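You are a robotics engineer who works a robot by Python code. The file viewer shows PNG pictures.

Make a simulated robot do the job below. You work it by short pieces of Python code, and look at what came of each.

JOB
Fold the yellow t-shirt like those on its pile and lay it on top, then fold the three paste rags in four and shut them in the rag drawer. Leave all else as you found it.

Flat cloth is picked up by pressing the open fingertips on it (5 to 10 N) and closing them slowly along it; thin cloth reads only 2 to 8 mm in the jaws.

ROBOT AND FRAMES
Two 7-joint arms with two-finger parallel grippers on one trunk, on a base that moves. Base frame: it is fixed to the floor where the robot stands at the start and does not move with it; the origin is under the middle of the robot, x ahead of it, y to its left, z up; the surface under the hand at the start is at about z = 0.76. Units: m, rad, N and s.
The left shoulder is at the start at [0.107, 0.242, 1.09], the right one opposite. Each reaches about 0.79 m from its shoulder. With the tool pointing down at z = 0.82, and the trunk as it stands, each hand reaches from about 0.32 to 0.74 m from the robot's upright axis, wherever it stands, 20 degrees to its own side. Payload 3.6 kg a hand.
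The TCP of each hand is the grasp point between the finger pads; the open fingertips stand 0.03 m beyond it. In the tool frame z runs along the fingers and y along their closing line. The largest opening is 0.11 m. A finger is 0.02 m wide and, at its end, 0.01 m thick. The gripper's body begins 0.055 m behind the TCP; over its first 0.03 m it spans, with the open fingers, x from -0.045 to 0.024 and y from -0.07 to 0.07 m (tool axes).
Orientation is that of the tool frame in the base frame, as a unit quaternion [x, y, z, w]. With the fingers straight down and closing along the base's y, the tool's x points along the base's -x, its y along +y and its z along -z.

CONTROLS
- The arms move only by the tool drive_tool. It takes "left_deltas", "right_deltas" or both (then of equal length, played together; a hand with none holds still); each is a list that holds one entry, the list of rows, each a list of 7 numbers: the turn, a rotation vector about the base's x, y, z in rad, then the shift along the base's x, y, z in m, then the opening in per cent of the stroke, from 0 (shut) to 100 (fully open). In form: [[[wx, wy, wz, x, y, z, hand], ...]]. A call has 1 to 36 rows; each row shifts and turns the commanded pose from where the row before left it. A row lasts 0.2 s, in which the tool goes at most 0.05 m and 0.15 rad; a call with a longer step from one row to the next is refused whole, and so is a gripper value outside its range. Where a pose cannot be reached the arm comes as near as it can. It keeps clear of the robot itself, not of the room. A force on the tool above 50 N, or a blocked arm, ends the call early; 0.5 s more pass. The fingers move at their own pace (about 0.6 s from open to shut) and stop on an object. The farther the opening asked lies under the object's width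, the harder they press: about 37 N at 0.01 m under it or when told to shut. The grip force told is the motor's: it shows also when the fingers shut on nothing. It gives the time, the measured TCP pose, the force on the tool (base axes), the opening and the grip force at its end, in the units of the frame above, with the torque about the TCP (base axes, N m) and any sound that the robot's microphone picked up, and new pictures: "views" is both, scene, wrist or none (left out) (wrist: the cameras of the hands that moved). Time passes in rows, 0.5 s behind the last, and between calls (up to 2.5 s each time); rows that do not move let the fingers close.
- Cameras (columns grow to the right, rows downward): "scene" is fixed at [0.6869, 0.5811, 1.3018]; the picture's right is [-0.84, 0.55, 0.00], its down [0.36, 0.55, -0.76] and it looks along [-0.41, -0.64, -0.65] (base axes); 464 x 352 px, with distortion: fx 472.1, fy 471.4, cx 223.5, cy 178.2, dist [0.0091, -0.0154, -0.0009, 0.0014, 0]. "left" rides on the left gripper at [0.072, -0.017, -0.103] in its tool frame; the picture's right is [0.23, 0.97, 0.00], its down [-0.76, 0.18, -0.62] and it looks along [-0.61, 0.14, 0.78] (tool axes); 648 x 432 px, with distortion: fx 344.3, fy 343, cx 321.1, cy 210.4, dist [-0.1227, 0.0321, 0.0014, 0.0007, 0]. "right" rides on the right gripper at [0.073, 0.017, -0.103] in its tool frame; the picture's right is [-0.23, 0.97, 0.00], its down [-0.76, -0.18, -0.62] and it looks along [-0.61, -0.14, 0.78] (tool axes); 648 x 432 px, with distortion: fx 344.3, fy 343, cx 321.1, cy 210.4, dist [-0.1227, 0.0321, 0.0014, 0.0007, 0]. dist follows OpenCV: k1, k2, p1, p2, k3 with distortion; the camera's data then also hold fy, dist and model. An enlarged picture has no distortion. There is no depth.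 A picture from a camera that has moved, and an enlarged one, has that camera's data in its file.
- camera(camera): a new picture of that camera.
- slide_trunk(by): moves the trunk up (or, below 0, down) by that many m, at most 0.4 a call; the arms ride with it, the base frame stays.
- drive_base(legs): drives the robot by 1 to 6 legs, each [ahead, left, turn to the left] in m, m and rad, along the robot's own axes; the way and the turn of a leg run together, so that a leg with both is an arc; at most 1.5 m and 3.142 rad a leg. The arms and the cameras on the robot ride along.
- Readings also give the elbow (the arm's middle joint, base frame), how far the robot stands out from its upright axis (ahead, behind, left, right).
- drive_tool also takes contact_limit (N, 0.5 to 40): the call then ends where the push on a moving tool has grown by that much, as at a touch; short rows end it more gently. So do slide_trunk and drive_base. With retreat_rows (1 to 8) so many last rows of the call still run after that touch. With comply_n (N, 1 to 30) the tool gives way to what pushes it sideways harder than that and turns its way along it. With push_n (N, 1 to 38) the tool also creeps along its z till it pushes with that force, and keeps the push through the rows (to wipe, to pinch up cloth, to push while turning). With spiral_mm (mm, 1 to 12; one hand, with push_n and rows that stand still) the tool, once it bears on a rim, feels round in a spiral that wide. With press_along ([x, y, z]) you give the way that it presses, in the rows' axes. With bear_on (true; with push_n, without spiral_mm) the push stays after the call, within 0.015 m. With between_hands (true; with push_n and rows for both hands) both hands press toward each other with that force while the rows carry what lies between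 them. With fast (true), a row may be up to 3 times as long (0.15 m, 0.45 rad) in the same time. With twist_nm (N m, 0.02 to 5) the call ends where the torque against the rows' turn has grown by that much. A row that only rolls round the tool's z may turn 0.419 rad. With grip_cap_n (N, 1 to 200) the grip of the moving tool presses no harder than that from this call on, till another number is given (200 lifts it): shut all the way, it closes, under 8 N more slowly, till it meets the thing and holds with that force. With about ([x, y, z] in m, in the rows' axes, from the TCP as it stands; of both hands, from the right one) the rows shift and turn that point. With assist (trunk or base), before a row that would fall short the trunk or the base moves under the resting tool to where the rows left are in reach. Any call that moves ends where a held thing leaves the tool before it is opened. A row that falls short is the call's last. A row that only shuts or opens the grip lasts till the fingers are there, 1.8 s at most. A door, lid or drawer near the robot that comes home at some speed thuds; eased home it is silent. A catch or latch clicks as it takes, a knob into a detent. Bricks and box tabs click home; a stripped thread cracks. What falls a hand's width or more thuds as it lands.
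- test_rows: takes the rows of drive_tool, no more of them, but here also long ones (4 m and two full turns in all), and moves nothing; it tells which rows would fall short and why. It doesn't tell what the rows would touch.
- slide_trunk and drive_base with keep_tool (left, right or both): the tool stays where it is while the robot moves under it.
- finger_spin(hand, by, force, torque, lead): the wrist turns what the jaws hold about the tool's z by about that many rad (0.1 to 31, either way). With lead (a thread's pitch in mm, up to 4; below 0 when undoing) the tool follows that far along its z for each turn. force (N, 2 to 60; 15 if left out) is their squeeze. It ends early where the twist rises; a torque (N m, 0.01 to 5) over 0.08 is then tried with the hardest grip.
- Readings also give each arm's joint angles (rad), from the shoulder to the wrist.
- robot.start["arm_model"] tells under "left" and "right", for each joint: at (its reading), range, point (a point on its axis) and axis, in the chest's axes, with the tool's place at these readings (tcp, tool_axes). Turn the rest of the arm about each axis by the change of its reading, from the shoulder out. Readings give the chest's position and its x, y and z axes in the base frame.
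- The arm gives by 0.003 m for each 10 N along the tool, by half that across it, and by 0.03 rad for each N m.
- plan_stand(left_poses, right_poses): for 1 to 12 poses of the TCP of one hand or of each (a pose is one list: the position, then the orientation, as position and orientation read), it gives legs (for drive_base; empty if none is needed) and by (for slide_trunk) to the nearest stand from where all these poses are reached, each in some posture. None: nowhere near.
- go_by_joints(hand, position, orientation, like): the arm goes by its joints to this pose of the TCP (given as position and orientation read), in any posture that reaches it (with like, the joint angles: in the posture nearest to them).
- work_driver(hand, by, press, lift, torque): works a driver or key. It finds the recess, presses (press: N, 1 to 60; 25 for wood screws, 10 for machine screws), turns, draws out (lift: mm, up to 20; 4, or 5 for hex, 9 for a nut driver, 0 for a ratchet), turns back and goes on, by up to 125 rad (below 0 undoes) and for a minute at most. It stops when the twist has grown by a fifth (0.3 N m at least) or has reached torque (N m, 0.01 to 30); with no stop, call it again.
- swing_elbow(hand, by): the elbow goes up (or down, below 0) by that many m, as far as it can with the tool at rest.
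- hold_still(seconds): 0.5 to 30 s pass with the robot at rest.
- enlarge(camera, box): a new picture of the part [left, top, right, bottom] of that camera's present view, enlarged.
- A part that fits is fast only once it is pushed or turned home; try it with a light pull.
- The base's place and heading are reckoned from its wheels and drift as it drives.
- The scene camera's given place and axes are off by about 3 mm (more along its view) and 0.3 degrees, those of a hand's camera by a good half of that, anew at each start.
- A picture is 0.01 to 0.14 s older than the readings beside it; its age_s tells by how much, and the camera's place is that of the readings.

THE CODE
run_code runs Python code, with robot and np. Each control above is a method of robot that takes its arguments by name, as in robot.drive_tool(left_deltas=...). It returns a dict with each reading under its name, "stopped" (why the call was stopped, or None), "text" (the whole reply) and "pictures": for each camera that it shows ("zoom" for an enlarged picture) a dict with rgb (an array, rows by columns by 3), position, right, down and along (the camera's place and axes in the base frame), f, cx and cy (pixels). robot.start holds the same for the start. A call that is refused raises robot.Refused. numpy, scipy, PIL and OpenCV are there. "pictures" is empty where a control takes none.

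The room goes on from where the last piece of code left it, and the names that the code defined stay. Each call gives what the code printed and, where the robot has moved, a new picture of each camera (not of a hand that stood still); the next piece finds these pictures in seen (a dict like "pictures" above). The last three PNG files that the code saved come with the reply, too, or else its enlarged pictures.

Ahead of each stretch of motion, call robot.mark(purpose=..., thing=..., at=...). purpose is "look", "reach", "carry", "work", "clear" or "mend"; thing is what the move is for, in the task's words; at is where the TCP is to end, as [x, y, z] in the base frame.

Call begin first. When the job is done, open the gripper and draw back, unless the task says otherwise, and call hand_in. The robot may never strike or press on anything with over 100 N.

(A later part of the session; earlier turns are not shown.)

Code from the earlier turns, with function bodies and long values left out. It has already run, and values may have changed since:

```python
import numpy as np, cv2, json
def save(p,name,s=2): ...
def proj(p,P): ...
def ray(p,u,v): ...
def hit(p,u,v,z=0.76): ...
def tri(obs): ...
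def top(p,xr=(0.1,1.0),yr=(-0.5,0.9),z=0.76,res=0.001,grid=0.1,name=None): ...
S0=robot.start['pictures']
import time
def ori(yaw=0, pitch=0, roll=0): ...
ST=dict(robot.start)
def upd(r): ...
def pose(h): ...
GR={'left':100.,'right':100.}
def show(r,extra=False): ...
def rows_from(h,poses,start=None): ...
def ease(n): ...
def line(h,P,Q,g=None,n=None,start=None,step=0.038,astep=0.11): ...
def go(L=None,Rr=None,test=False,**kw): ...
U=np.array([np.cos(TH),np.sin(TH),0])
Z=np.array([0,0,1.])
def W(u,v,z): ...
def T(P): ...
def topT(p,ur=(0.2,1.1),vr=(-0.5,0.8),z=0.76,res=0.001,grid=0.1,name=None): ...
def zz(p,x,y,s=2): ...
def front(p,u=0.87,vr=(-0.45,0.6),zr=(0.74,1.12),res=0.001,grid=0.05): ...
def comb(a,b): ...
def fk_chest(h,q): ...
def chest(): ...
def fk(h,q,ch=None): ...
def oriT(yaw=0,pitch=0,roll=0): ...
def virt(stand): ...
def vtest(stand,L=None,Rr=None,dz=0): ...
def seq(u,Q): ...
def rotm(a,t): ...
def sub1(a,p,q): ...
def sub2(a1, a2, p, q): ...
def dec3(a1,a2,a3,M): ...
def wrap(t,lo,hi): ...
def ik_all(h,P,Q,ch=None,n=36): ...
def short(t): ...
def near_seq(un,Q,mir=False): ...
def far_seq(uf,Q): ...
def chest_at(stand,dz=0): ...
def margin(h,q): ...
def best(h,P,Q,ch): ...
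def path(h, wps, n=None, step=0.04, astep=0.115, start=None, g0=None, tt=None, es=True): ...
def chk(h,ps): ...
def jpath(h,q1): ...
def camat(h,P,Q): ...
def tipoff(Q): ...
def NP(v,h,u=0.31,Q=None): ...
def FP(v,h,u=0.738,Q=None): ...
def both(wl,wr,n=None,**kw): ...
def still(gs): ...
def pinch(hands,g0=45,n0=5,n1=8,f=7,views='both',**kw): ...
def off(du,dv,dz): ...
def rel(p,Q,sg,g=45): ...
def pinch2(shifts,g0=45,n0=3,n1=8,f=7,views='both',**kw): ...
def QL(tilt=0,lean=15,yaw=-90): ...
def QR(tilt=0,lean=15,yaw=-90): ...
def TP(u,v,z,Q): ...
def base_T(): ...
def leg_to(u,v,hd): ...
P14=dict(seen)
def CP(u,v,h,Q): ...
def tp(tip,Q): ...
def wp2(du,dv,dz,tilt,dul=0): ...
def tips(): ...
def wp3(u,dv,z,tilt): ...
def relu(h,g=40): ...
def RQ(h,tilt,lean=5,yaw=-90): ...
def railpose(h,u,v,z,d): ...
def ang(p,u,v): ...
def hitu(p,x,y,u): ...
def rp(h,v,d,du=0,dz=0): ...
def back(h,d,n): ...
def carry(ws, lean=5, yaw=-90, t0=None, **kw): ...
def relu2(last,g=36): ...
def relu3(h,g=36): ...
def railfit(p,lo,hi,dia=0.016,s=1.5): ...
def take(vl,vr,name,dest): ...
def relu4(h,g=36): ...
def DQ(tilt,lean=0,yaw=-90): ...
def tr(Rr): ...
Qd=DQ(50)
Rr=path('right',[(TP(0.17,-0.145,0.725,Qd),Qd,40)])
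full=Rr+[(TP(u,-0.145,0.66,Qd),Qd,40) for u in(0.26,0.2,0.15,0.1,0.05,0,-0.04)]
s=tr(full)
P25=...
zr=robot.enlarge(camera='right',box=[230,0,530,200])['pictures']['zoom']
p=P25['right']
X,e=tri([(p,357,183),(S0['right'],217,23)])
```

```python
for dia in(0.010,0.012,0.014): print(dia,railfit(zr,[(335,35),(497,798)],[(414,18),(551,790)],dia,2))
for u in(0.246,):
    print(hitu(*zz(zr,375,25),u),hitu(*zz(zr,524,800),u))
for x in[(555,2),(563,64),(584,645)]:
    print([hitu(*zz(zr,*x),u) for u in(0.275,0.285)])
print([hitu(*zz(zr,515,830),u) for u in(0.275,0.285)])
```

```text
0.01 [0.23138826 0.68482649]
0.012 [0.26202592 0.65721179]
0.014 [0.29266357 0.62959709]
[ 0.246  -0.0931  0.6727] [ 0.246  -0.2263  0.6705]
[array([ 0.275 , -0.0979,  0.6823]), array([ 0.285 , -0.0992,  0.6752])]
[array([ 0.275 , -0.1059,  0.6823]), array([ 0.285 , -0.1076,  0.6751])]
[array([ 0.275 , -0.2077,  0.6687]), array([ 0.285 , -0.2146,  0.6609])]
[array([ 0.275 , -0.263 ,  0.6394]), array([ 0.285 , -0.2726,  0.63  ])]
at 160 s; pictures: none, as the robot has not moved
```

```python
zd_=Qd.apply([0,0,1]); bar=W(0.251,-0.158,0.6675)
def barp(d): return bar+d*zd_-0.03*zd_
Rr=path('right',[(barp(-0.025),Qd,30)],n=3)
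r=go(None,Rr)
Rr=[(a,b,30) for a,b,_ in line('right',barp(0.017),Qd,30,n=4)]
r=go(None,Rr,contact_limit=6,views='wrist')
```

```text
t=162.0 stop=None
 left p=[0.3082, 0.0592, 0.9605] q=[0.918, 0.391, -0.023, 0.058] F=[0.6, 0.1, 0.1] open=0.0396 g=0.0 j=[1.65, 0.55, -1.19, 2.15, 2.35, -2.28, 0.82]
 right p=[0.2369, -0.1119, 0.7035] q=[0.569, 0.704, 0.33, 0.267] F=[1.7, 0.6, 1.6] open=0.0334 g=0.0 j=[1.09, 0.78, -1.54, 1.84, -2.67, 0.48, -1.28]
 base=[-0.0611, 0.295, -0.776] chest=[0.0009, 0.2331, 1.0956] trunk=[-0.209, 0.554]
 | right joints allow a turn about the tool's z of: [5.76, -2.094]
t=164.1 stop=None
 left p=[0.3083, 0.0592, 0.9605] q=[0.918, 0.391, -0.023, 0.058] F=[0.6, -0.1, 0.1] open=0.0396 g=0.1 j=[1.65, 0.55, -1.19, 2.15, 2.35, -2.28, 0.82]
 right p=[0.2686, -0.104, 0.6755] q=[0.57, 0.704, 0.33, 0.266] F=[1.8, 0.3, 1.5] open=0.0334 g=0.1 j=[1.07, 0.65, -1.55, 1.68, -2.66, 0.44, -1.29]
 base=[-0.0611, 0.295, -0.776] chest=[0.001, 0.2332, 1.0956] trunk=[-0.209, 0.554]
 | right joints allow a turn about the tool's z of: [5.76, -2.094]
at 164 s; pictures: scene, right
```

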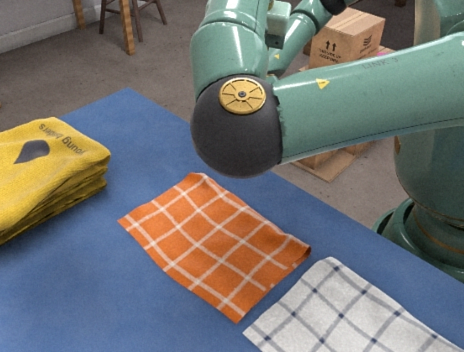

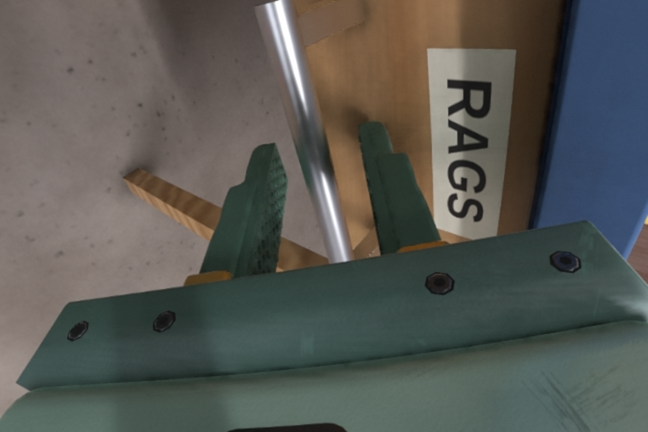

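```python
X,e=tri([zz(zr,375,22),(seen['right'],271,2)]); p,q=pose('right'); print(T(X),e,np.round(q.inv().apply(X-p),4))
loc=q.inv().apply(X-p)
if loc[2]<0.025 and abs(loc[1])<0.005:
    sh=q.apply([0,loc[1],0])
    r=go(None,[(p+sh,q,15),(p+sh,q,0),(p+sh,q,0)],grip_cap_n=200)
    p0d,q=pose('right')
    robot.mark(purpose='work',thing='rag drawer, pull open',at=(p0d-0.26*U).tolist())
    r=go(None,[(p0d-U*d,q,0) for d in(0.004,0.012,0.025,0.04)],comply_n=8,views='both')
```

```text
[ 0.2425 -0.0929  0.6759] [array([0.2, 2.2]), array([-0.3, -2.1])] [0.0647 0.0011 0.0009]
t=164.9 stop=None
 left p=[0.308, 0.059, 0.9606] q=[0.918, 0.391, -0.023, 0.058] F=[0.5, -0.1, -0.1] open=0.0396 g=0.1 j=[1.65, 0.55, -1.19, 2.15, 2.35, -2.28, 0.82]
 right p=[0.2682, -0.1044, 0.6752] q=[0.574, 0.704, 0.326, 0.264] F=[-1.3, 1.2, 1.3] open=0.0117 g=36.9 j=[1.07, 0.65, -1.54, 1.68, -2.67, 0.46, -1.28]
 base=[-0.0611, 0.295, -0.778] chest=[0.0008, 0.233, 1.0956] trunk=[-0.209, 0.554]
 | right joints allow a turn about the tool's z of: [5.76, -2.094]
t=166.2 stop=None
 left p=[0.3087, 0.0592, 0.9603] q=[0.918, 0.391, -0.024, 0.058] F=[0.7, -0.1, 0.0] open=0.0396 g=0.1 j=[1.65, 0.55, -1.19, 2.15, 2.35, -2.28, 0.82]
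 right p=[0.2317, -0.1119, 0.6749] q=[0.573, 0.703, 0.327, 0.264] F=[4.1, 3.1, 1.4] open=0.0117 g=37.2 j=[1.02, 0.76, -1.53, 1.77, -2.69, 0.43, -1.28]
 base=[-0.0611, 0.295, -0.776] chest=[0.0014, 0.2331, 1.0956] trunk=[-0.209, 0.554]
 | right joints allow a turn about the tool's z of: [5.934, -1.92]
at 166 s; pictures: scene, right
```

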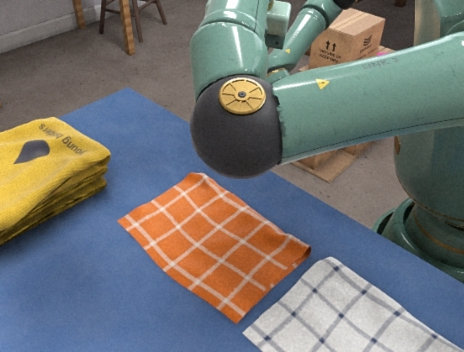

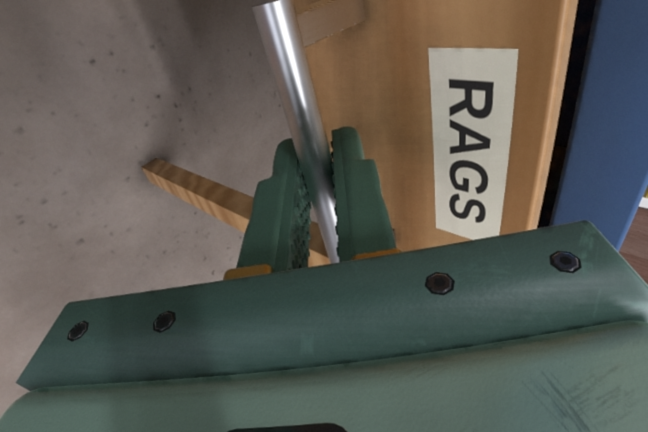

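```python
p,q=pose('right')
Rr=line('right',p-U*0.13,q,0,n=7)
t=tr(Rr+[(p-U*0.24,q,0)]); print(t)
r=go(None,Rr,comply_n=8)
if r['stopped'] is None:
    p,q=pose('right'); r=go(None,line('right',p-U*0.10,q,0,n=5),contact_limit=10,views='both')
print(T(p0d),T(ST['right_position']),T(ST['right_elbow']))
```

```text
OK
t=168.1 stop=None
 left p=[0.3083, 0.0592, 0.9604] q=[0.918, 0.391, -0.023, 0.058] F=[0.5, -0.1, 0.0] open=0.0396 g=0.0 j=[1.65, 0.55, -1.19, 2.15, 2.35, -2.28, 0.82]
 right p=[0.1043, -0.1384, 0.6747] q=[0.572, 0.704, 0.329, 0.265] F=[3.1, 4.6, 1.0] open=0.0117 g=36.6 j=[0.88, 1.12, -1.53, 1.96, -2.66, 0.2, -1.29]
 base=[-0.0611, 0.295, -0.778] chest=[0.0011, 0.2331, 1.0956] trunk=[-0.209, 0.554]
 | right joints allow a turn about the tool's z of: [6.283, -1.92]
t=172.6 stop=None
 left p=[0.3084, 0.0589, 0.9601] q=[0.918, 0.391, -0.023, 0.057] F=[0.5, 0.1, 0.3] open=0.0396 g=0.0 j=[1.65, 0.55, -1.19, 2.15, 2.35, -2.28, 0.82]
 right p=[0.0062, -0.1592, 0.674] q=[0.572, 0.703, 0.33, 0.266] F=[3.2, 6.0, -1.6] open=0.0117 g=37.2 j=[0.99, 1.36, -1.8, 1.98, -2.29, -0.12, -1.55]
 base=[-0.0611, 0.295, -0.776] chest=[0.0013, 0.2328, 1.0949] trunk=[-0.209, 0.554]
 | right joints allow a turn about the tool's z of: [4.887, -1.92]
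[ 0.2406 -0.1579  0.6752] [-0.027 -0.157  0.674] [-0.359  -0.1353  1.018 ]
at 173 s; pictures: scene, right
```

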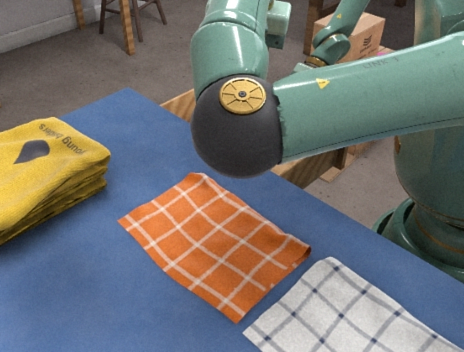

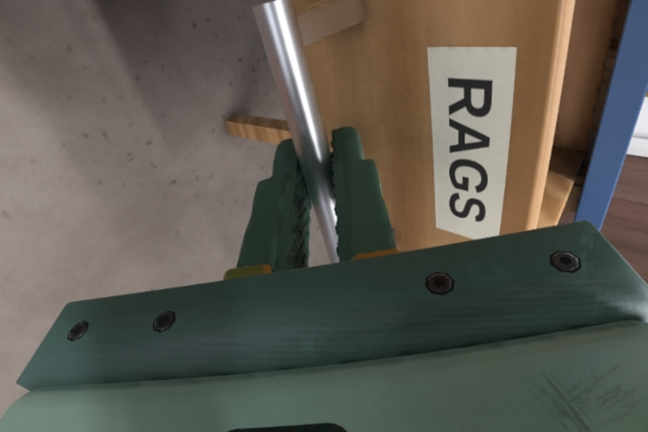

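```python
pL=robot.camera(camera='left')['pictures']['left']; save(pL,'a.png',2)
topT(pL,ur=(-0.1,0.4),vr=(-0.45,0.15),z=0.725,res=0.0006,grid=0.05,name='b.png')
z=robot.enlarge(camera='scene',box=[140,60,380,240])['pictures']['zoom']; save(z,'c.png',2)
```

```text
at 173 s; pictures: a.png, b.png, c.png
```

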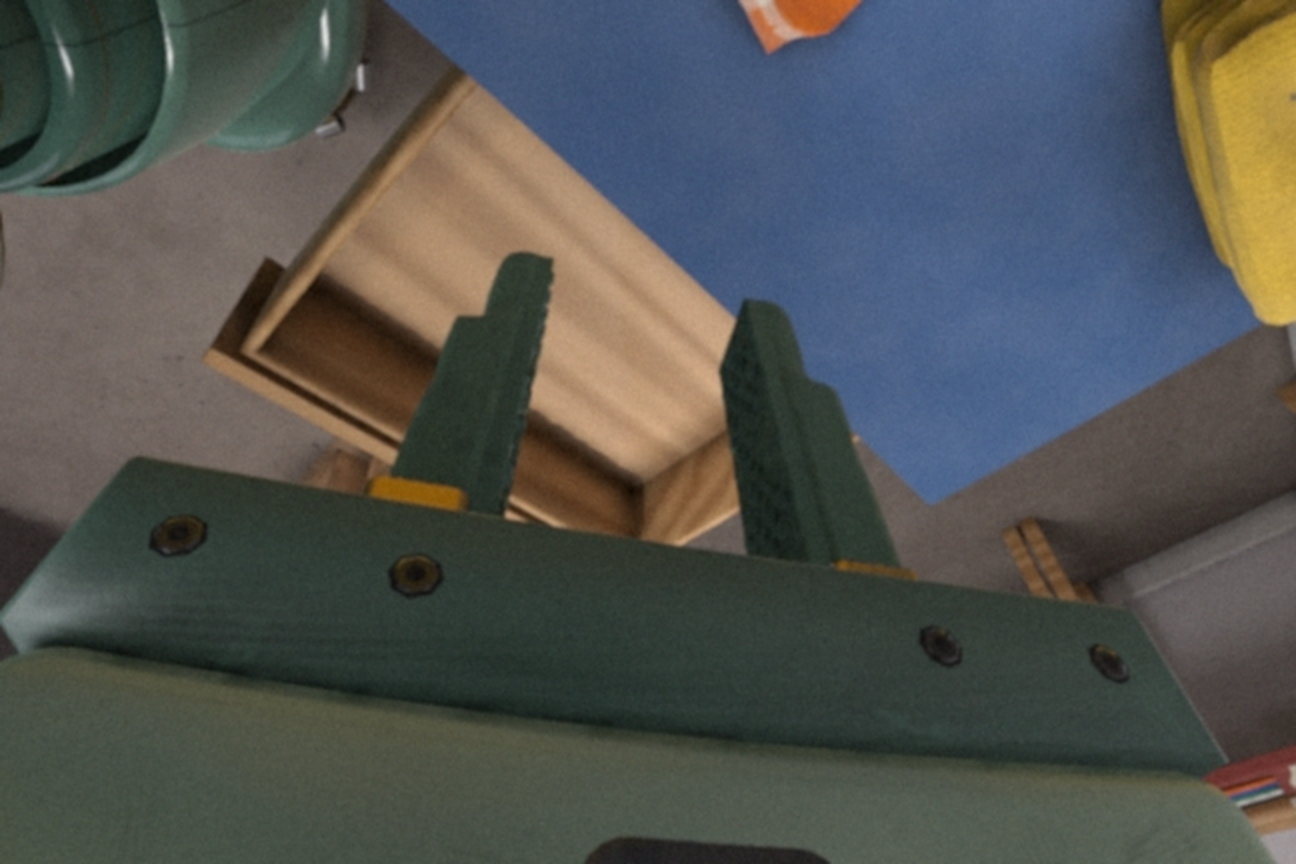

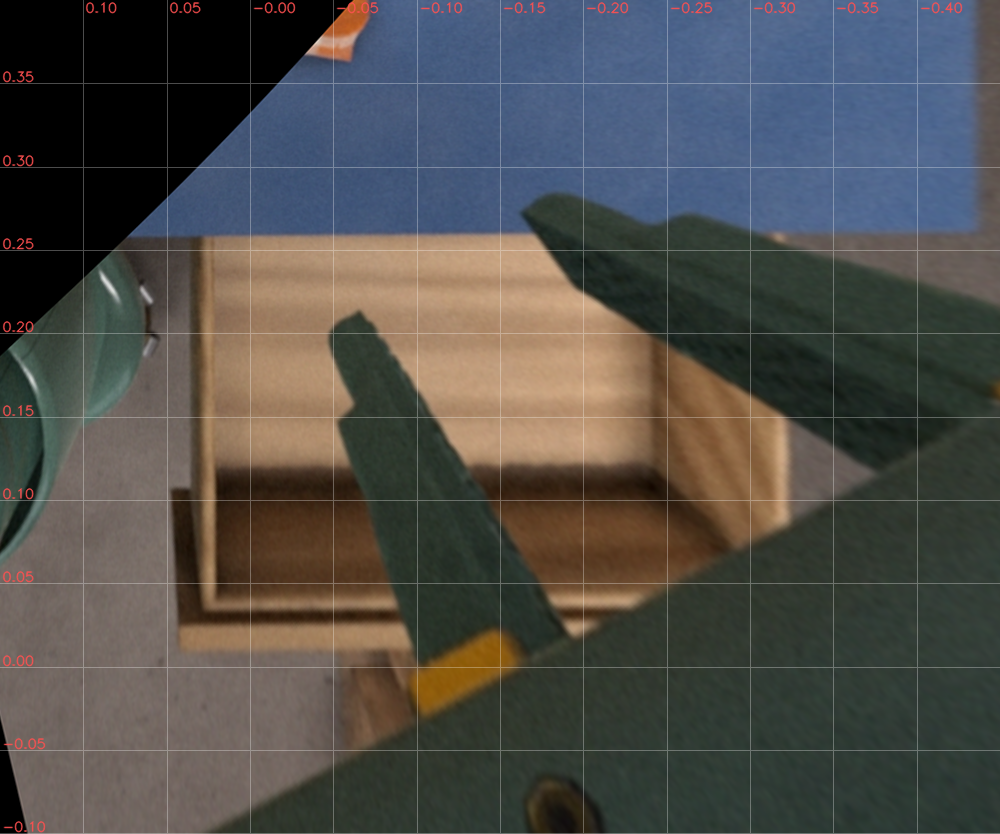

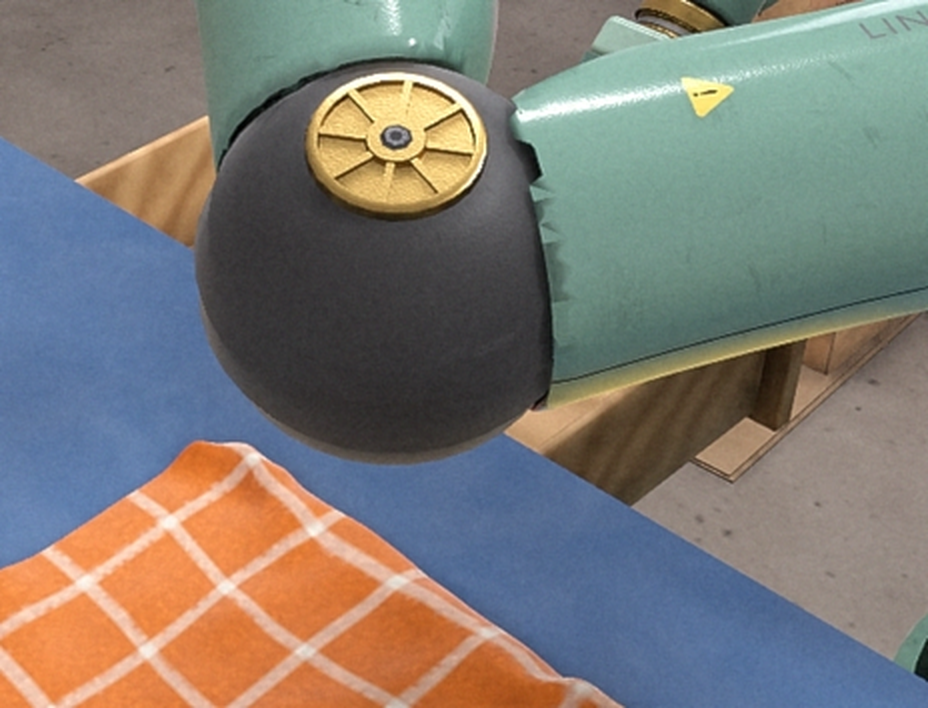

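```python
p,q=pose('right'); Rr=line('right',p-U*0.055,q,0,n=4); print(tr(Rr))
r=go(None,Rr,contact_limit=8)
print(T(p0d),T(ST['right_position']),T(ST['right_elbow']))
pL=robot.camera(camera='left')['pictures']['left']
topT(pL,ur=(-0.1,0.4),vr=(-0.45,0.15),z=0.72,res=0.0006,grid=0.05,name='b.png')
```

```text
OK
t=173.7 stop=stopped in row 1 (right hand): the force on the tool changed by as much as was asked; the commanded pose now lies on the row's line, as far along as the tool got
 left p=[0.3084, 0.0589, 0.9601] q=[0.918, 0.391, -0.023, 0.057] F=[0.6, -0.2, 0.0] open=0.0396 g=0.1 j=[1.65, 0.55, -1.19, 2.15, 2.35, -2.28, 0.82]
 right p=[0.0047, -0.1594, 0.6742] q=[0.573, 0.702, 0.33, 0.265] F=[4.4, 2.7, 1.4] open=0.0117 g=36.8 j=[1.0, 1.36, -1.81, 1.98, -2.3, -0.13, -1.54]
 base=[-0.0611, 0.2949, -0.778] chest=[0.0013, 0.233, 1.0951] trunk=[-0.208, 0.555]
 | right joints allow a turn about the tool's z of: [4.887, -1.92]
 | stopped in row 1 (right hand): the force on the tool changed by as much as was asked; the commanded pose now lies on the row's line, as far along as the tool got
[ 0.2406 -0.1579  0.6752] [-0.0285 -0.1569  0.6742] [-0.3591 -0.1352  1.0189]
at 174 s; pictures: scene, b.png
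```

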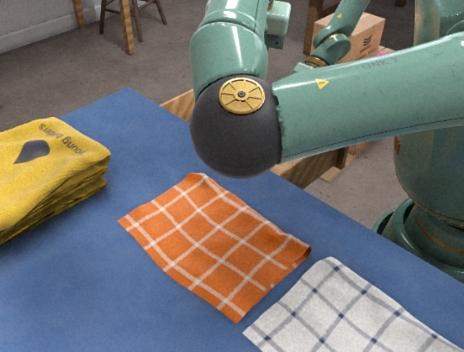

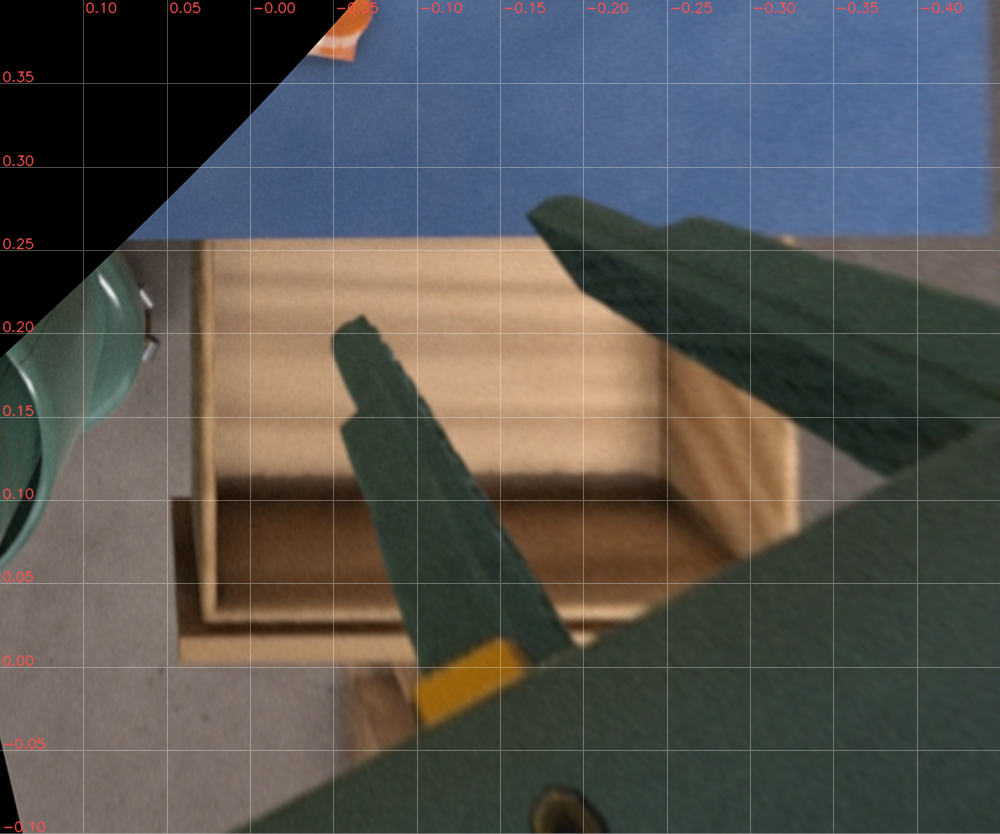

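```python
P26={'left':pL}
sc=robot.camera(camera='scene')['pictures']['scene']
topT(sc,ur=(0.3,0.65),vr=(-0.1,0.5),z=0.765,res=0.0006,grid=0.05,name='a.png')
def HQ(h,yaw,lean,tilt=0): return QL(tilt,lean,yaw) if h=='left' else QR(tilt,lean,yaw)
def plan(vm):
    Ls=[(TP(0.54,vm,z,HQ('left',-180,6)),HQ('left',-180,6),40) for z in(0.85,0.765,0.92)]
    Rs=[(TP(0.405,vm,z,HQ('right',-180,14)),HQ('right',-180,14),40) for z in(0.86,0.775,0.93)]
    Ld=[(TP(u,-0.077,z,HQ('left',-90,6)),HQ('left',-90,6),40) for u,z in((0.2,0.92),(0.225,0.75),(0.12,0.645))]
    Rd=[(TP(u,-0.213,z+0.01,HQ('right',-90,14)),HQ('right',-90,14),40) for u,z in((0.2,0.92),(0.225,0.75),(0.12,0.645))]
    return Ls,Rs,Ld,Rd
Ls,Rs,Ld,Rd=plan(0.07)
for st in[(0,0.3,-56),(0,0.3,-45),(0,0.3,-35),(-0.03,0.27,-45),(-0.05,0.27,-40)]:
    ch=chest_at(st); print(st)
    for h,seq,key in(('left',Ls+Ld,'N-'),('right',Rs+Rd,'N+')):
        o=[]
        for P,Q,g in seq:
            b=best(h,P,Q,ch); o.append((float(b[key][0]),float(b[key][1][1])) if key in b else None)
        print('   ',h,o)
```

```text
(0, 0.3, -56)
    left [(0.64, 1.11), (0.74, 0.95), (0.44, 1.1), (0.54, 0.14), (0.61, 0.21), (0.33, -0.08)]
    right [(0.12, -0.28), (0.12, -0.29), (0.12, -0.29), (0.79, 0.5), (0.8, 0.4), (0.81, 0.65)]
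(0, 0.3, -45)
    left [(0.65, 0.75), (0.9, 0.7), (0.45, 0.75), (0.3, -0.1), (0.35, -0.05), (0.1, -0.3)]
    right [(0.37, -0.03), (0.37, -0.03), (0.37, -0.03), (0.81, 0.84), (0.88, 0.74), (0.83, 0.96)]
(0, 0.3, -35)
    left [(0.68, 0.42), (0.82, 0.42), (0.47, 0.43), (0.07, -0.33), (0.12, -0.28), None]
    right [(0.59, 0.2), (0.56, 0.16), (0.6, 0.2), (0.63, 1.16), (0.76, 1.04), (0.7, 1.24)]
(-0.03, 0.27, -45)
    left [(0.64, 0.84), (0.88, 0.8), (0.44, 0.84), (0.43, 0.03), (0.49, 0.09), (0.25, -0.15)]
    right [(0.23, -0.17), (0.23, -0.17), (0.23, -0.17), (0.81, 0.74), (0.89, 0.65), (0.81, 0.87)]
(-0.05, 0.27, -40)
    left [(0.67, 0.65), (0.89, 0.62), (0.45, 0.67), (0.37, -0.04), (0.42, 0.02), (0.2, -0.21)]
    right [(0.31, -0.09), (0.3, -0.1), (0.31, -0.1), (0.78, 0.84), (0.89, 0.73), (0.78, 0.96)]
at 174 s; pictures: a.png
```

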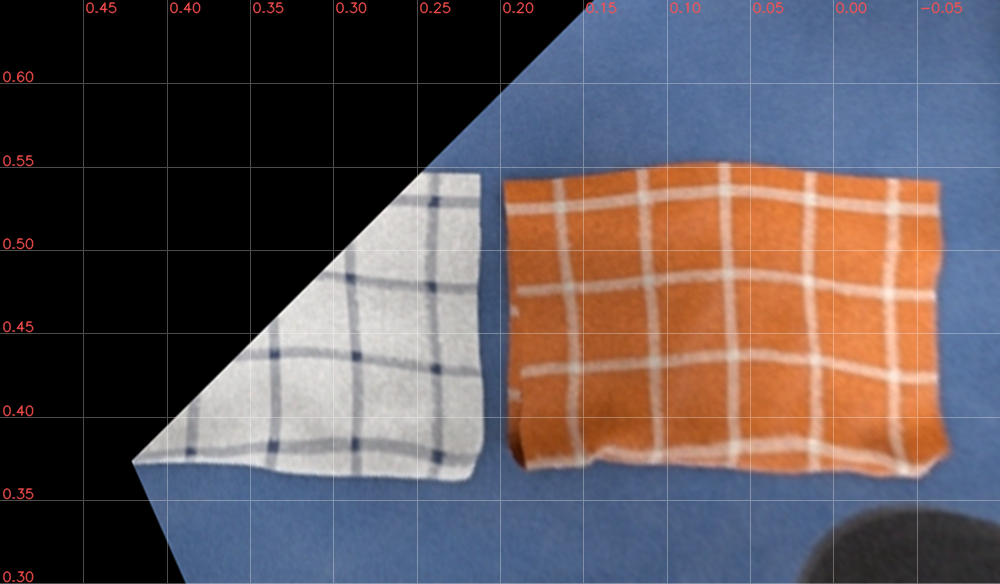

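```python
LL,LR=8,16
p,q=pose('right'); zt_=q.apply([0,0,1])
R1=[(p,q,30),(p-zt_*0.015,q,30),(p-zt_*0.045,q,32)]
Qm1=HQ('right',-135,8,12)
R2=path('right',[(W(0.0,-0.15,0.82),HQ('right',-105,3,28),40),(W(0.15,-0.10,0.90),Qm1,45)],start=R1[-1][:2],g0=32)
ql2,qr2=HQ('left',-180,LL),HQ('right',-180,LR)
R3=path('right',[(TP(0.392,0.063,0.83,qr2),qr2,50)],start=R2[-1][:2],g0=45)
L3=path('left',[(TP(0.515,0.063,0.82,ql2),ql2,50)],n=len(R3))
print(chk('right',R1+R2),len(R3),tr(R1+R2+R3))
hold=lambda h,n:[(*pose(h),GR[h])]*n
def seqs(h,lean,u0,vd,dz):
    s=[(u0,0.063,0.765,-180),(u0,0.063,0.92,-180),((u0+0.2)/2+0.0,(0.063+vd)/2,0.92,-135),(0.2,vd,0.9,-90),(0.225,vd,0.75,-90),(0.12,vd,0.645,-90)]
    return [(TP(u,v,z+dz,HQ(h,y,lean)),HQ(h,y,lean),0) for u,v,z,y in s]
t=go(hold('left',2)+[L3[-1]]+seqs('left',LL,0.515,-0.083,0),[R1[-1],R2[-1],R3[-1]]+seqs('right',LR,0.392,-0.206,0.01),test=True)
```

```text
(13, np.float64(0.037), np.float64(0.128)) 8 right hand : row 4, 5, 6, 7, 11, 14, 15, 16, 17, 18, 19, 20, 21 (row 4: joint 5 at its end ; short by 0.007 m and 0.017 rad
right hand would fall short: row 2 (row 2: joint 4 at its end (1 is at the shoulder); short by 0.138 m and 0.454 rad; another posture of the arm reaches the last pose; with assist the robot looks for a place from which the rows are in reach)
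at 174 s; pictures: scene
```

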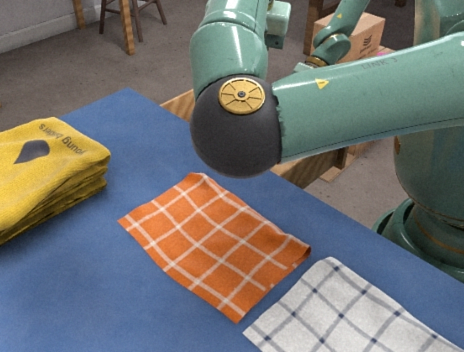

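```python
res=[]
for lean in(-20,-10,0,10,20):
  for yw in(-90,-110):
    R2=path('right',[(W(-0.06,-0.157,0.77),HQ('right',yw*0.5-45,lean*0.7,33),36),(W(0.02,-0.15,0.85),HQ('right',yw-10,lean,15),40),(W(0.16,-0.11,0.91),HQ('right',-135,lean*0.3,0),45)],start=R1[-1][:2],g0=32)
    R3=path('right',[(TP(0.392,0.063,0.83,qr2),qr2,50)],start=R2[-1][:2],g0=45)
    s=tr(R1+R2+R3); print(lean,yw,len(R2),len(R3),s[:150])
```

```text
-20 -90 15 8 right hand : row 9, 10, 11, 12, 13, 14, 15, 16, 17, 18, 19, 20, 21, 22, 23, 24, 25, 26 (row 9: joint 4 at its end ; short by 0.035 m and 0.122 rad
-20 -110 14 8 right hand : row 8, 9, 10, 11, 12, 13, 14, 15, 16, 17, 18, 19, 20, 21, 22, 23, 24, 25 (row 8: joint 3, 5 at its end ; short by 0.017 m and 0.122 rad
-10 -90 14 8 right hand : row 5, 6, 7, 8 (row 5: joint 3, 5 at its end ; short by 0.017 m and 0.087 rad
-10 -110 13 8 right hand : row 8, 9, 10, 11, 12, 13, 14, 15, 16, 17, 18, 19, 20, 21, 22, 23, 24 (row 8: joint 4 at its end ; short by 0.006 m and 0.035 rad
0 -90 13 8 right hand : row 4, 5, 6, 7, 8 (row 4: joint 3, 5 at its end ; short by 0.004 m and 0.017 rad
0 -110 12 8 right hand : row 5, 6, 7, 20, 21, 22, 23 (row 5: joint 3, 5 at its end ; short by 0.018 m and 0.087 rad
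10 -90 13 8 right hand : row 4, 5, 6, 7, 8, 9, 13, 14, 15, 16, 17, 18, 19, 20, 21, 22, 23, 24 (row 4: joint 5 at its end ; short by 0.006 m and 0.035 rad
10 -110 12 8 right hand : row 5, 6, 7, 8 (row 5: joint 3, 5 at its end ; short by 0.018 m and 0.087 rad
20 -90 13 8 right hand : row 4, 5, 6, 7, 8, 9, 10, 11, 12, 13, 14, 20, 21, 22, 23, 24 (row 4: joint 5 at its end ; short by 0.005 m and 0.035 rad
20 -110 12 8 right hand : row 5, 6, 7, 8, 9, 10, 17, 18, 19 (row 5: joint 3, 5 at its end ; short by 0.015 m and 0.087 rad
at 174 s; pictures: scene
```

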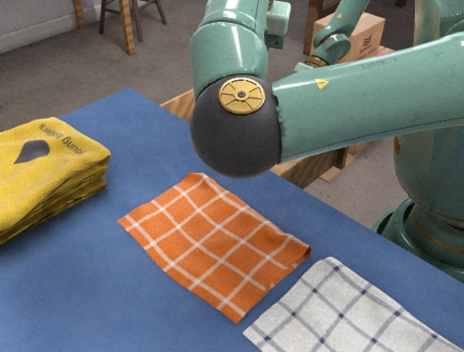

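```python
q0=np.array(ST['right_joint angles'])
def near_ik(h,P,Q,q0,n=120):
    s=ik_all(h,P,Q,None,n); return min(s,key=lambda a:np.abs(a[0]-q0).max())[0]
for bk in[(0.045,0.0,50),(0.045,0.03,45),(0.05,0.05,42)]:
    Qb=HQ('right',-90,0,bk[2]); Pb=p-zt_*bk[0]+Z*bk[1]
    print(bk,tr(R1[:2]+line('right',Pb,Qb,32,n=3,start=R1[1][:2])),np.round(near_ik('right',Pb,Qb,q0),2))
Pb=p-zt_*0.045; qb0=near_ik('right',Pb,q,q0)
Pt=W(0.17,-0.11,0.92);Qt=HQ('right',-135,6,0)
cands=[a[0] for a in ik_all('right',Pt,Qt,None,48) if a[0][5]>0 and a[0][1]<1.57 and a[0][4]<0]
for c_ in cands: print(np.round(c_,2),round(margin('right',c_),2))
qt=max(cands,key=lambda a:margin('right',a)-0.3*abs(a[2]+1.6))
for t_ in np.linspace(0,1,11):
    P_,M,pts,_=fk('right',qb0+(qt-qb0)*t_); print(T(P_+0.03*M[:,2]),np.round(T(M[:,2]),2),'body low',T(P_-0.055*M[:,2]-0.07*M[:,1]*np.sign(M[2,1])),'elbow',T(pts[3]))
```

```text
(0.045, 0.0, 50) OK [ 1.41  1.5  -2.23  2.05 -2.58 -0.2  -1.23]
(0.045, 0.03, 45) right hand : row 4, 5 (row 4: joint 3, 5 at its end ; short by 0.004 m and 0.0 rad [ 0.51  1.59 -1.21  2.18 -1.17  0.12 -2.77]
(0.05, 0.05, 42) right hand : row 4, 5 (row 4: joint 3, 5 at its end ; short by 0.02 m and 0.035 rad [ 0.75  1.66 -1.38  2.26 -1.61  0.22 -2.34]
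[ 2.65  0.21 -2.48  2.06 -0.99  0.79 -0.91] 0.08
[ 2.58  0.29 -2.39  2.06 -1.16  0.89 -0.83] 0.17
[ 2.5   0.37 -2.29  2.06 -1.32  1.01 -0.77] 0.27
[ 2.41  0.43 -2.18  2.06 -1.46  1.13 -0.74] 0.38
[ 2.3   0.49 -2.06  2.06 -1.59  1.26 -0.74] 0.46
[ 2.19  0.53 -1.93  2.06 -1.71  1.4  -0.75] 0.46
[ 2.07  0.56 -1.79  2.06 -1.84  1.54 -0.78] 0.46
[ 1.94  0.58 -1.65  2.06 -1.96  1.69 -0.82] 0.46
[ 1.81  0.58 -1.51  2.06 -2.1   1.85 -0.88] 0.46
[ 1.69  0.57 -1.36  2.06 -2.24  2.01 -0.96] 0.46
[ 1.56  0.54 -1.23  2.06 -2.41  2.19 -1.07] 0.46
[ 1.45  0.49 -1.1   2.06 -2.6   2.39 -1.21] 0.26
[ 1.35  0.44 -0.97  2.06 -2.86  2.63 -1.42] 0.0
[-0.04   -0.1569  0.6838] [ 0.77  0.   -0.64] body low [-0.1501 -0.1563  0.6847] elbow [-0.3798 -0.1223  1.056 ]
[-0.0036 -0.1873  0.6874] [ 0.73 -0.04 -0.68] body low [-0.113  -0.1769  0.6947] elbow [-0.3588 -0.1438  1.0492]
[ 0.032  -0.2098  0.6967] [ 0.69 -0.07 -0.73] body low [-0.0755 -0.1903  0.7106] elbow [-0.3354 -0.1638  1.0457]
[ 0.0659 -0.2237  0.7108] [ 0.64 -0.08 -0.77] body low [-0.0387 -0.1965  0.7319] elbow [-0.3102 -0.182   1.0456]
[ 0.0971 -0.2289  0.7289] [ 0.58 -0.08 -0.81] body low [-0.0036 -0.1954  0.758 ] elbow [-0.2834 -0.198   1.0487]
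[ 0.1246 -0.2255  0.7505] [ 0.53 -0.06 -0.85] body low [ 0.0285 -0.1872  0.7882] elbow [-0.2555 -0.2114  1.055 ]
[ 0.1474 -0.2139  0.7748] [ 0.46 -0.04 -0.89] body low [ 0.0568 -0.1725  0.8219] elbow [-0.2269 -0.2221  1.0641]
[ 0.1642 -0.195   0.8014] [ 0.38 -0.01 -0.92] body low [ 0.0803 -0.1519  0.8582] elbow [-0.1979 -0.2296  1.0759]
[ 0.1744 -0.17    0.8296] [ 0.29  0.02 -0.96] body low [ 0.0983 -0.1264  0.8963] elbow [-0.1689 -0.2339  1.09  ]
[ 0.1772 -0.1403  0.8593] [ 0.19  0.05 -0.98] body low [ 0.1104 -0.0969  0.9354] elbow [-0.1402 -0.2347  1.106 ]
[ 0.1723 -0.1077  0.8902] [ 0.07  0.07 -0.99] body low [ 0.2155 -0.1635  0.9747] elbow [-0.1123 -0.2319  1.1235]
at 174 s; pictures: scene
```

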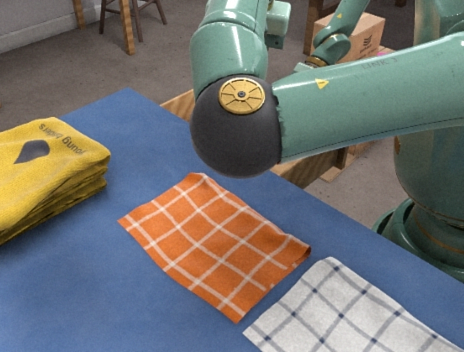

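```python
rng=np.random.default_rng(0); good=[]; t0=time.time()
for i in range(70):
    v1=rng.uniform(-0.24,-0.13); tl1=rng.uniform(25,55); ln=rng.uniform(-25,25); y1=rng.uniform(-125,-75)
    v2=rng.uniform(-0.25,-0.10); tl2=rng.uniform(0,35); ln2=rng.uniform(-15,15); y2=rng.uniform(-135,-95)
    wp=[(W(-0.055,v1,0.775),HQ('right',y1,ln,tl1),36),(W(0.07,v2,0.85),HQ('right',y2,ln2,tl2),42),(W(0.24,-0.07,0.90),HQ('right',-150,8,0),48),(TP(0.392,0.063,0.83,qr2),qr2,50)]
    R2=path('right',wp,start=R1[-1][:2],g0=32)
    if len(R2)>32: continue
    s=tr(R1+R2)
    if s=='OK': good.append((len(R2),i,wp)); print(i,len(R2),np.round([v1,tl1,ln,y1,v2,tl2,ln2,y2],2))
    if time.time()-t0>100 or len(good)>=5: break
print(i,time.time()-t0)
```

```text
69 35.673425912857056
at 174 s; pictures: scene
```

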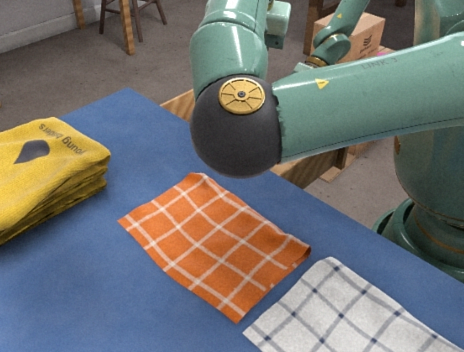

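```python
for tl in(50,60,70,80):
  for v1 in(-0.157,-0.2):
    Q1=HQ('right',-90,0,tl)
    R2=path('right',[(W(-0.05,v1,0.77),HQ('right',-90,0,(50+tl)/2),36),(W(-0.0,v1,0.84),Q1,40)],start=R1[-1][:2],g0=32)
    print(tl,v1,len(R2),tr(R1+R2)[:130])
```

```text
50 -0.157 5 right hand : row 4, 5, 6, 7, 8 (row 4: joint 5 at its end ; short by 0.008 m and 0.0 rad
50 -0.2 5 right hand : row 4, 5, 6, 7, 8 (row 4: joint 3, 5 at its end ; short by 0.007 m and 0.0 rad
60 -0.157 5 OK
60 -0.2 5 right hand : row 5, 6, 7 (row 5: joint 3, 5 at its end ; short by 0.037 m and 0.035 rad
70 -0.157 5 OK
70 -0.2 5 right hand : row 5, 6 (row 5: joint 3, 5 at its end ; short by 0.019 m and 0.035 rad
80 -0.157 5 OK
80 -0.2 5 OK
at 174 s; pictures: scene
```

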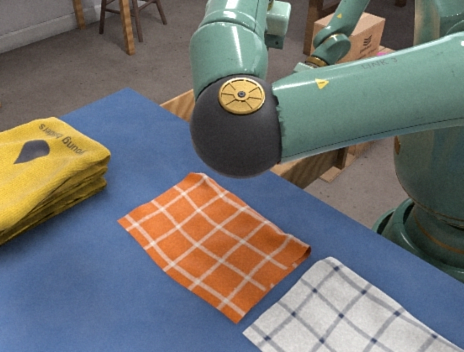

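```python
R2=path('right',[(W(-0.05,-0.157,0.77),HQ('right',-90,0,57),36),(W(0.0,-0.157,0.85),HQ('right',-90,0,65),45)],start=R1[-1][:2],g0=32)
s=tr(R1+R2); print(s,chk('right',R1+R2))
if s=='OK':
    robot.mark(purpose='clear',thing='rag drawer handle',at=R2[-1][0].tolist())
    r=go(None,R1+R2,views='wrist'); P27=r['pictures']
    q0=np.array(ST['right_joint angles'])
    Pt=W(0.25,-0.06,0.92);Qt=HQ('right',-150,10,0)
    cands=[a[0] for a in ik_all('right',Pt,Qt,None,48) if a[0][5]>0 and a[0][1]<1.57 and a[0][4]<0]
    qt=max(cands,key=lambda a:margin('right',a)-0.3*abs(a[2]+1.7)); print(np.round(qt,2))
    for t_ in np.linspace(0,1,9):
        P_,M,pts,_=fk('right',q0+(qt-q0)*t_); print(T(P_+0.03*M[:,2]),np.round(T(M[:,2]),2),'elbow',T(pts[3]),'wr',T(pts[5]))
    print(T(ST['left_position']))
```

```text
OK (8, np.float64(0.039), np.float64(0.065))
t=176.2 stop=None
 left p=[0.308, 0.0592, 0.9603] q=[0.918, 0.391, -0.023, 0.058] F=[0.4, 0.0, 0.0] open=0.0396 g=0.1 j=[1.65, 0.54, -1.18, 2.15, 2.36, -2.29, 0.83]
 right p=[0.0318, -0.1534, 0.8494] q=[0.531, 0.656, 0.416, 0.339] F=[1.9, 0.3, 1.4] open=0.0497 g=0.1 j=[0.78, 1.68, -1.29, 2.36, -2.77, -0.21, -0.85]
 base=[-0.0611, 0.295, -0.776] chest=[0.0011, 0.2331, 1.094] trunk=[-0.208, 0.555]
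 | right joints allow a turn about the tool's z of: [4.538, -2.094]
[ 2.04  0.31 -1.76  1.91 -1.83  1.44 -0.36]
[ 0.0265 -0.1559  0.8375] [ 0.91 -0.   -0.42] elbow [-0.4008 -0.0976  1.0994] wr [-0.1729 -0.1552  0.9303]
[ 0.0715 -0.1874  0.8324] [ 0.91 -0.08 -0.42] elbow [-0.3804 -0.1222  1.0572] wr [-0.128  -0.1702  0.9237]
[ 0.1201 -0.2022  0.8298] [ 0.89 -0.09 -0.45] elbow [-0.3459 -0.1511  1.0273] wr [-0.0758 -0.1822  0.9279]
[ 0.1696 -0.1998  0.8312] [ 0.86 -0.05 -0.51] elbow [-0.3004 -0.1807  1.0126] wr [-0.0194 -0.1884  0.9432]
[ 0.2142 -0.1819  0.8372] [ 0.8   0.02 -0.6 ] elbow [-0.2474 -0.207   1.0145] wr [ 0.0377 -0.1863  0.9686]
[ 0.2477 -0.153   0.8469] [ 0.7  0.1 -0.7] elbow [-0.1906 -0.2259  1.0325] wr [ 0.0926 -0.1742  1.0015]
[ 0.2659 -0.1189  0.859 ] [ 0.56  0.15 -0.81] elbow [-0.1337 -0.2338  1.0643] wr [ 0.1426 -0.1513  1.0383]
[ 0.2676 -0.0856  0.8732] [ 0.37  0.15 -0.92] elbow [-0.08   -0.2284  1.1062] wr [ 0.1858 -0.1181  1.0749]
[ 0.2545 -0.0573  0.8904] [ 0.15  0.09 -0.98] elbow [-0.0321 -0.2081  1.1535] wr [ 0.2214 -0.0763  1.1071]
[ 0.3136 -0.0061  0.9603]
at 176 s; pictures: scene, right
```

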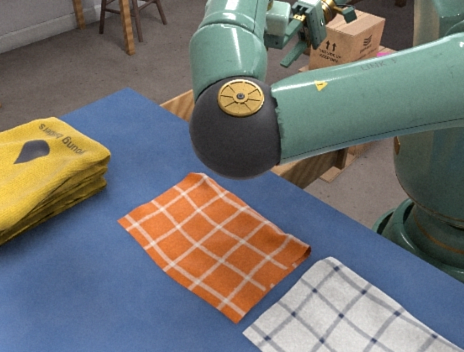

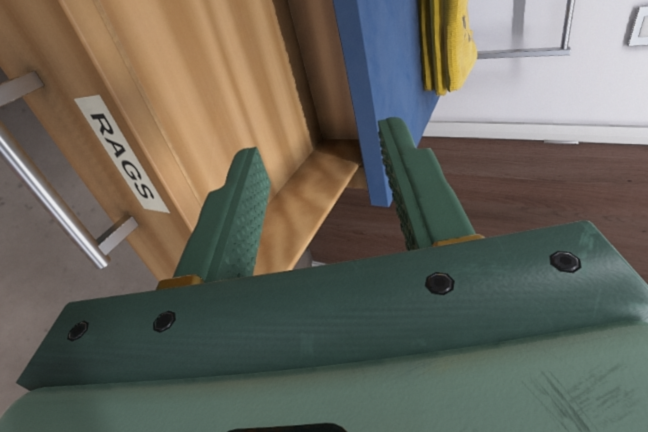

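```python
L=path('left',[(TP(0.515,0.063,0.83,ql2),ql2,45)])
t=go(L,None,test=True)
if 'every row is in reach' in t['text']:
    robot.mark(purpose='reach',thing='orange paste rag, middle line',at=TP(0.515,0.063,0.765,ql2).tolist())
    r=go(L,None)
    r=upd(robot.go_by_joints(hand='right',position=Pt.tolist(),orientation=Qt.as_quat().tolist(),like=qt.tolist())); show(r)
    R3=path('right',[(TP(0.392,0.063,0.84,qr2),qr2,45)])
    t=go(hold('left',1)+seqs('left',LL,0.515,-0.083,0),[R3[-1]]+seqs('right',LR,0.392,-0.206,0.01),test=True)
    print(tr(R3))
```

```text
every row is in reach
t=178.0 stop=None
 left p=[0.4953, 0.1705, 0.8592] q=[0.992, 0.104, -0.069, 0.007] F=[0.2, -0.3, -0.1] open=0.0486 g=0.0 j=[1.02, 0.9, -0.65, 1.87, 2.27, -2.44, -0.48]
 right p=[0.0317, -0.1531, 0.8499] q=[0.53, 0.656, 0.416, 0.34] F=[2.3, 0.5, 1.5] open=0.0497 g=0.1 j=[0.79, 1.68, -1.3, 2.35, -2.76, -0.22, -0.86]
 base=[-0.0611, 0.295, -0.776] chest=[0.0008, 0.2335, 1.0959] trunk=[-0.208, 0.555]
 | left joints allow a turn about the tool's z of: [2.793, -3.84]
t=180.6 stop=None
 left p=[0.4951, 0.1697, 0.8596] q=[0.992, 0.104, -0.07, 0.007] F=[0.3, -0.3, 0.0] open=0.0486 g=0.1 j=[1.03, 0.9, -0.66, 1.87, 2.28, -2.44, -0.48]
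 right p=[0.2563, -0.0067, 0.9197] q=[0.931, 0.355, 0.081, -0.032] F=[0.3, 0.6, 0.4] open=0.0497 g=0.0 j=[2.04, 0.31, -1.76, 1.92, -1.83, 1.44, -0.35]
 base=[-0.0611, 0.295, -0.778] chest=[0.0012, 0.2333, 1.0952] trunk=[-0.208, 0.555]
every row is in reach
OK
at 181 s; pictures: scene, right, left
```

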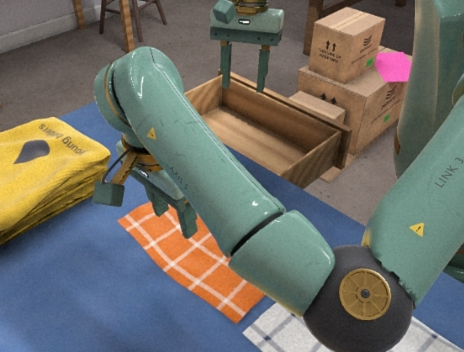

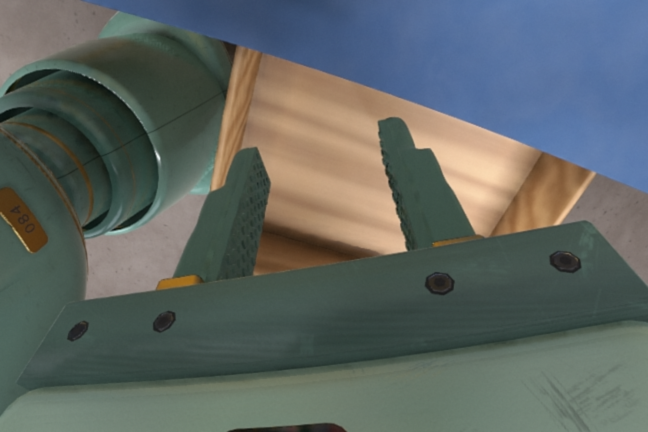

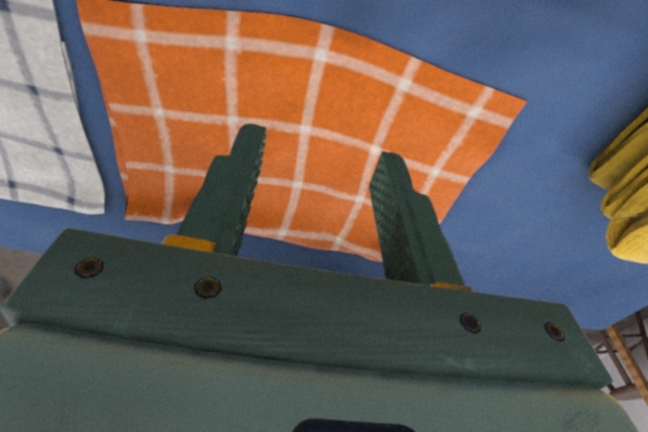

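```python
P28=dict(seen)
zD=robot.enlarge(camera='scene',box=[170,50,370,200])['pictures']['zoom']; save(zD,'a.png',2.5)
topT(P28['left'],ur=(0.3,0.62),vr=(-0.1,0.25),z=0.765,res=0.0005,grid=0.05,name='b.png')
```

```text
at 181 s; pictures: a.png, b.png
```

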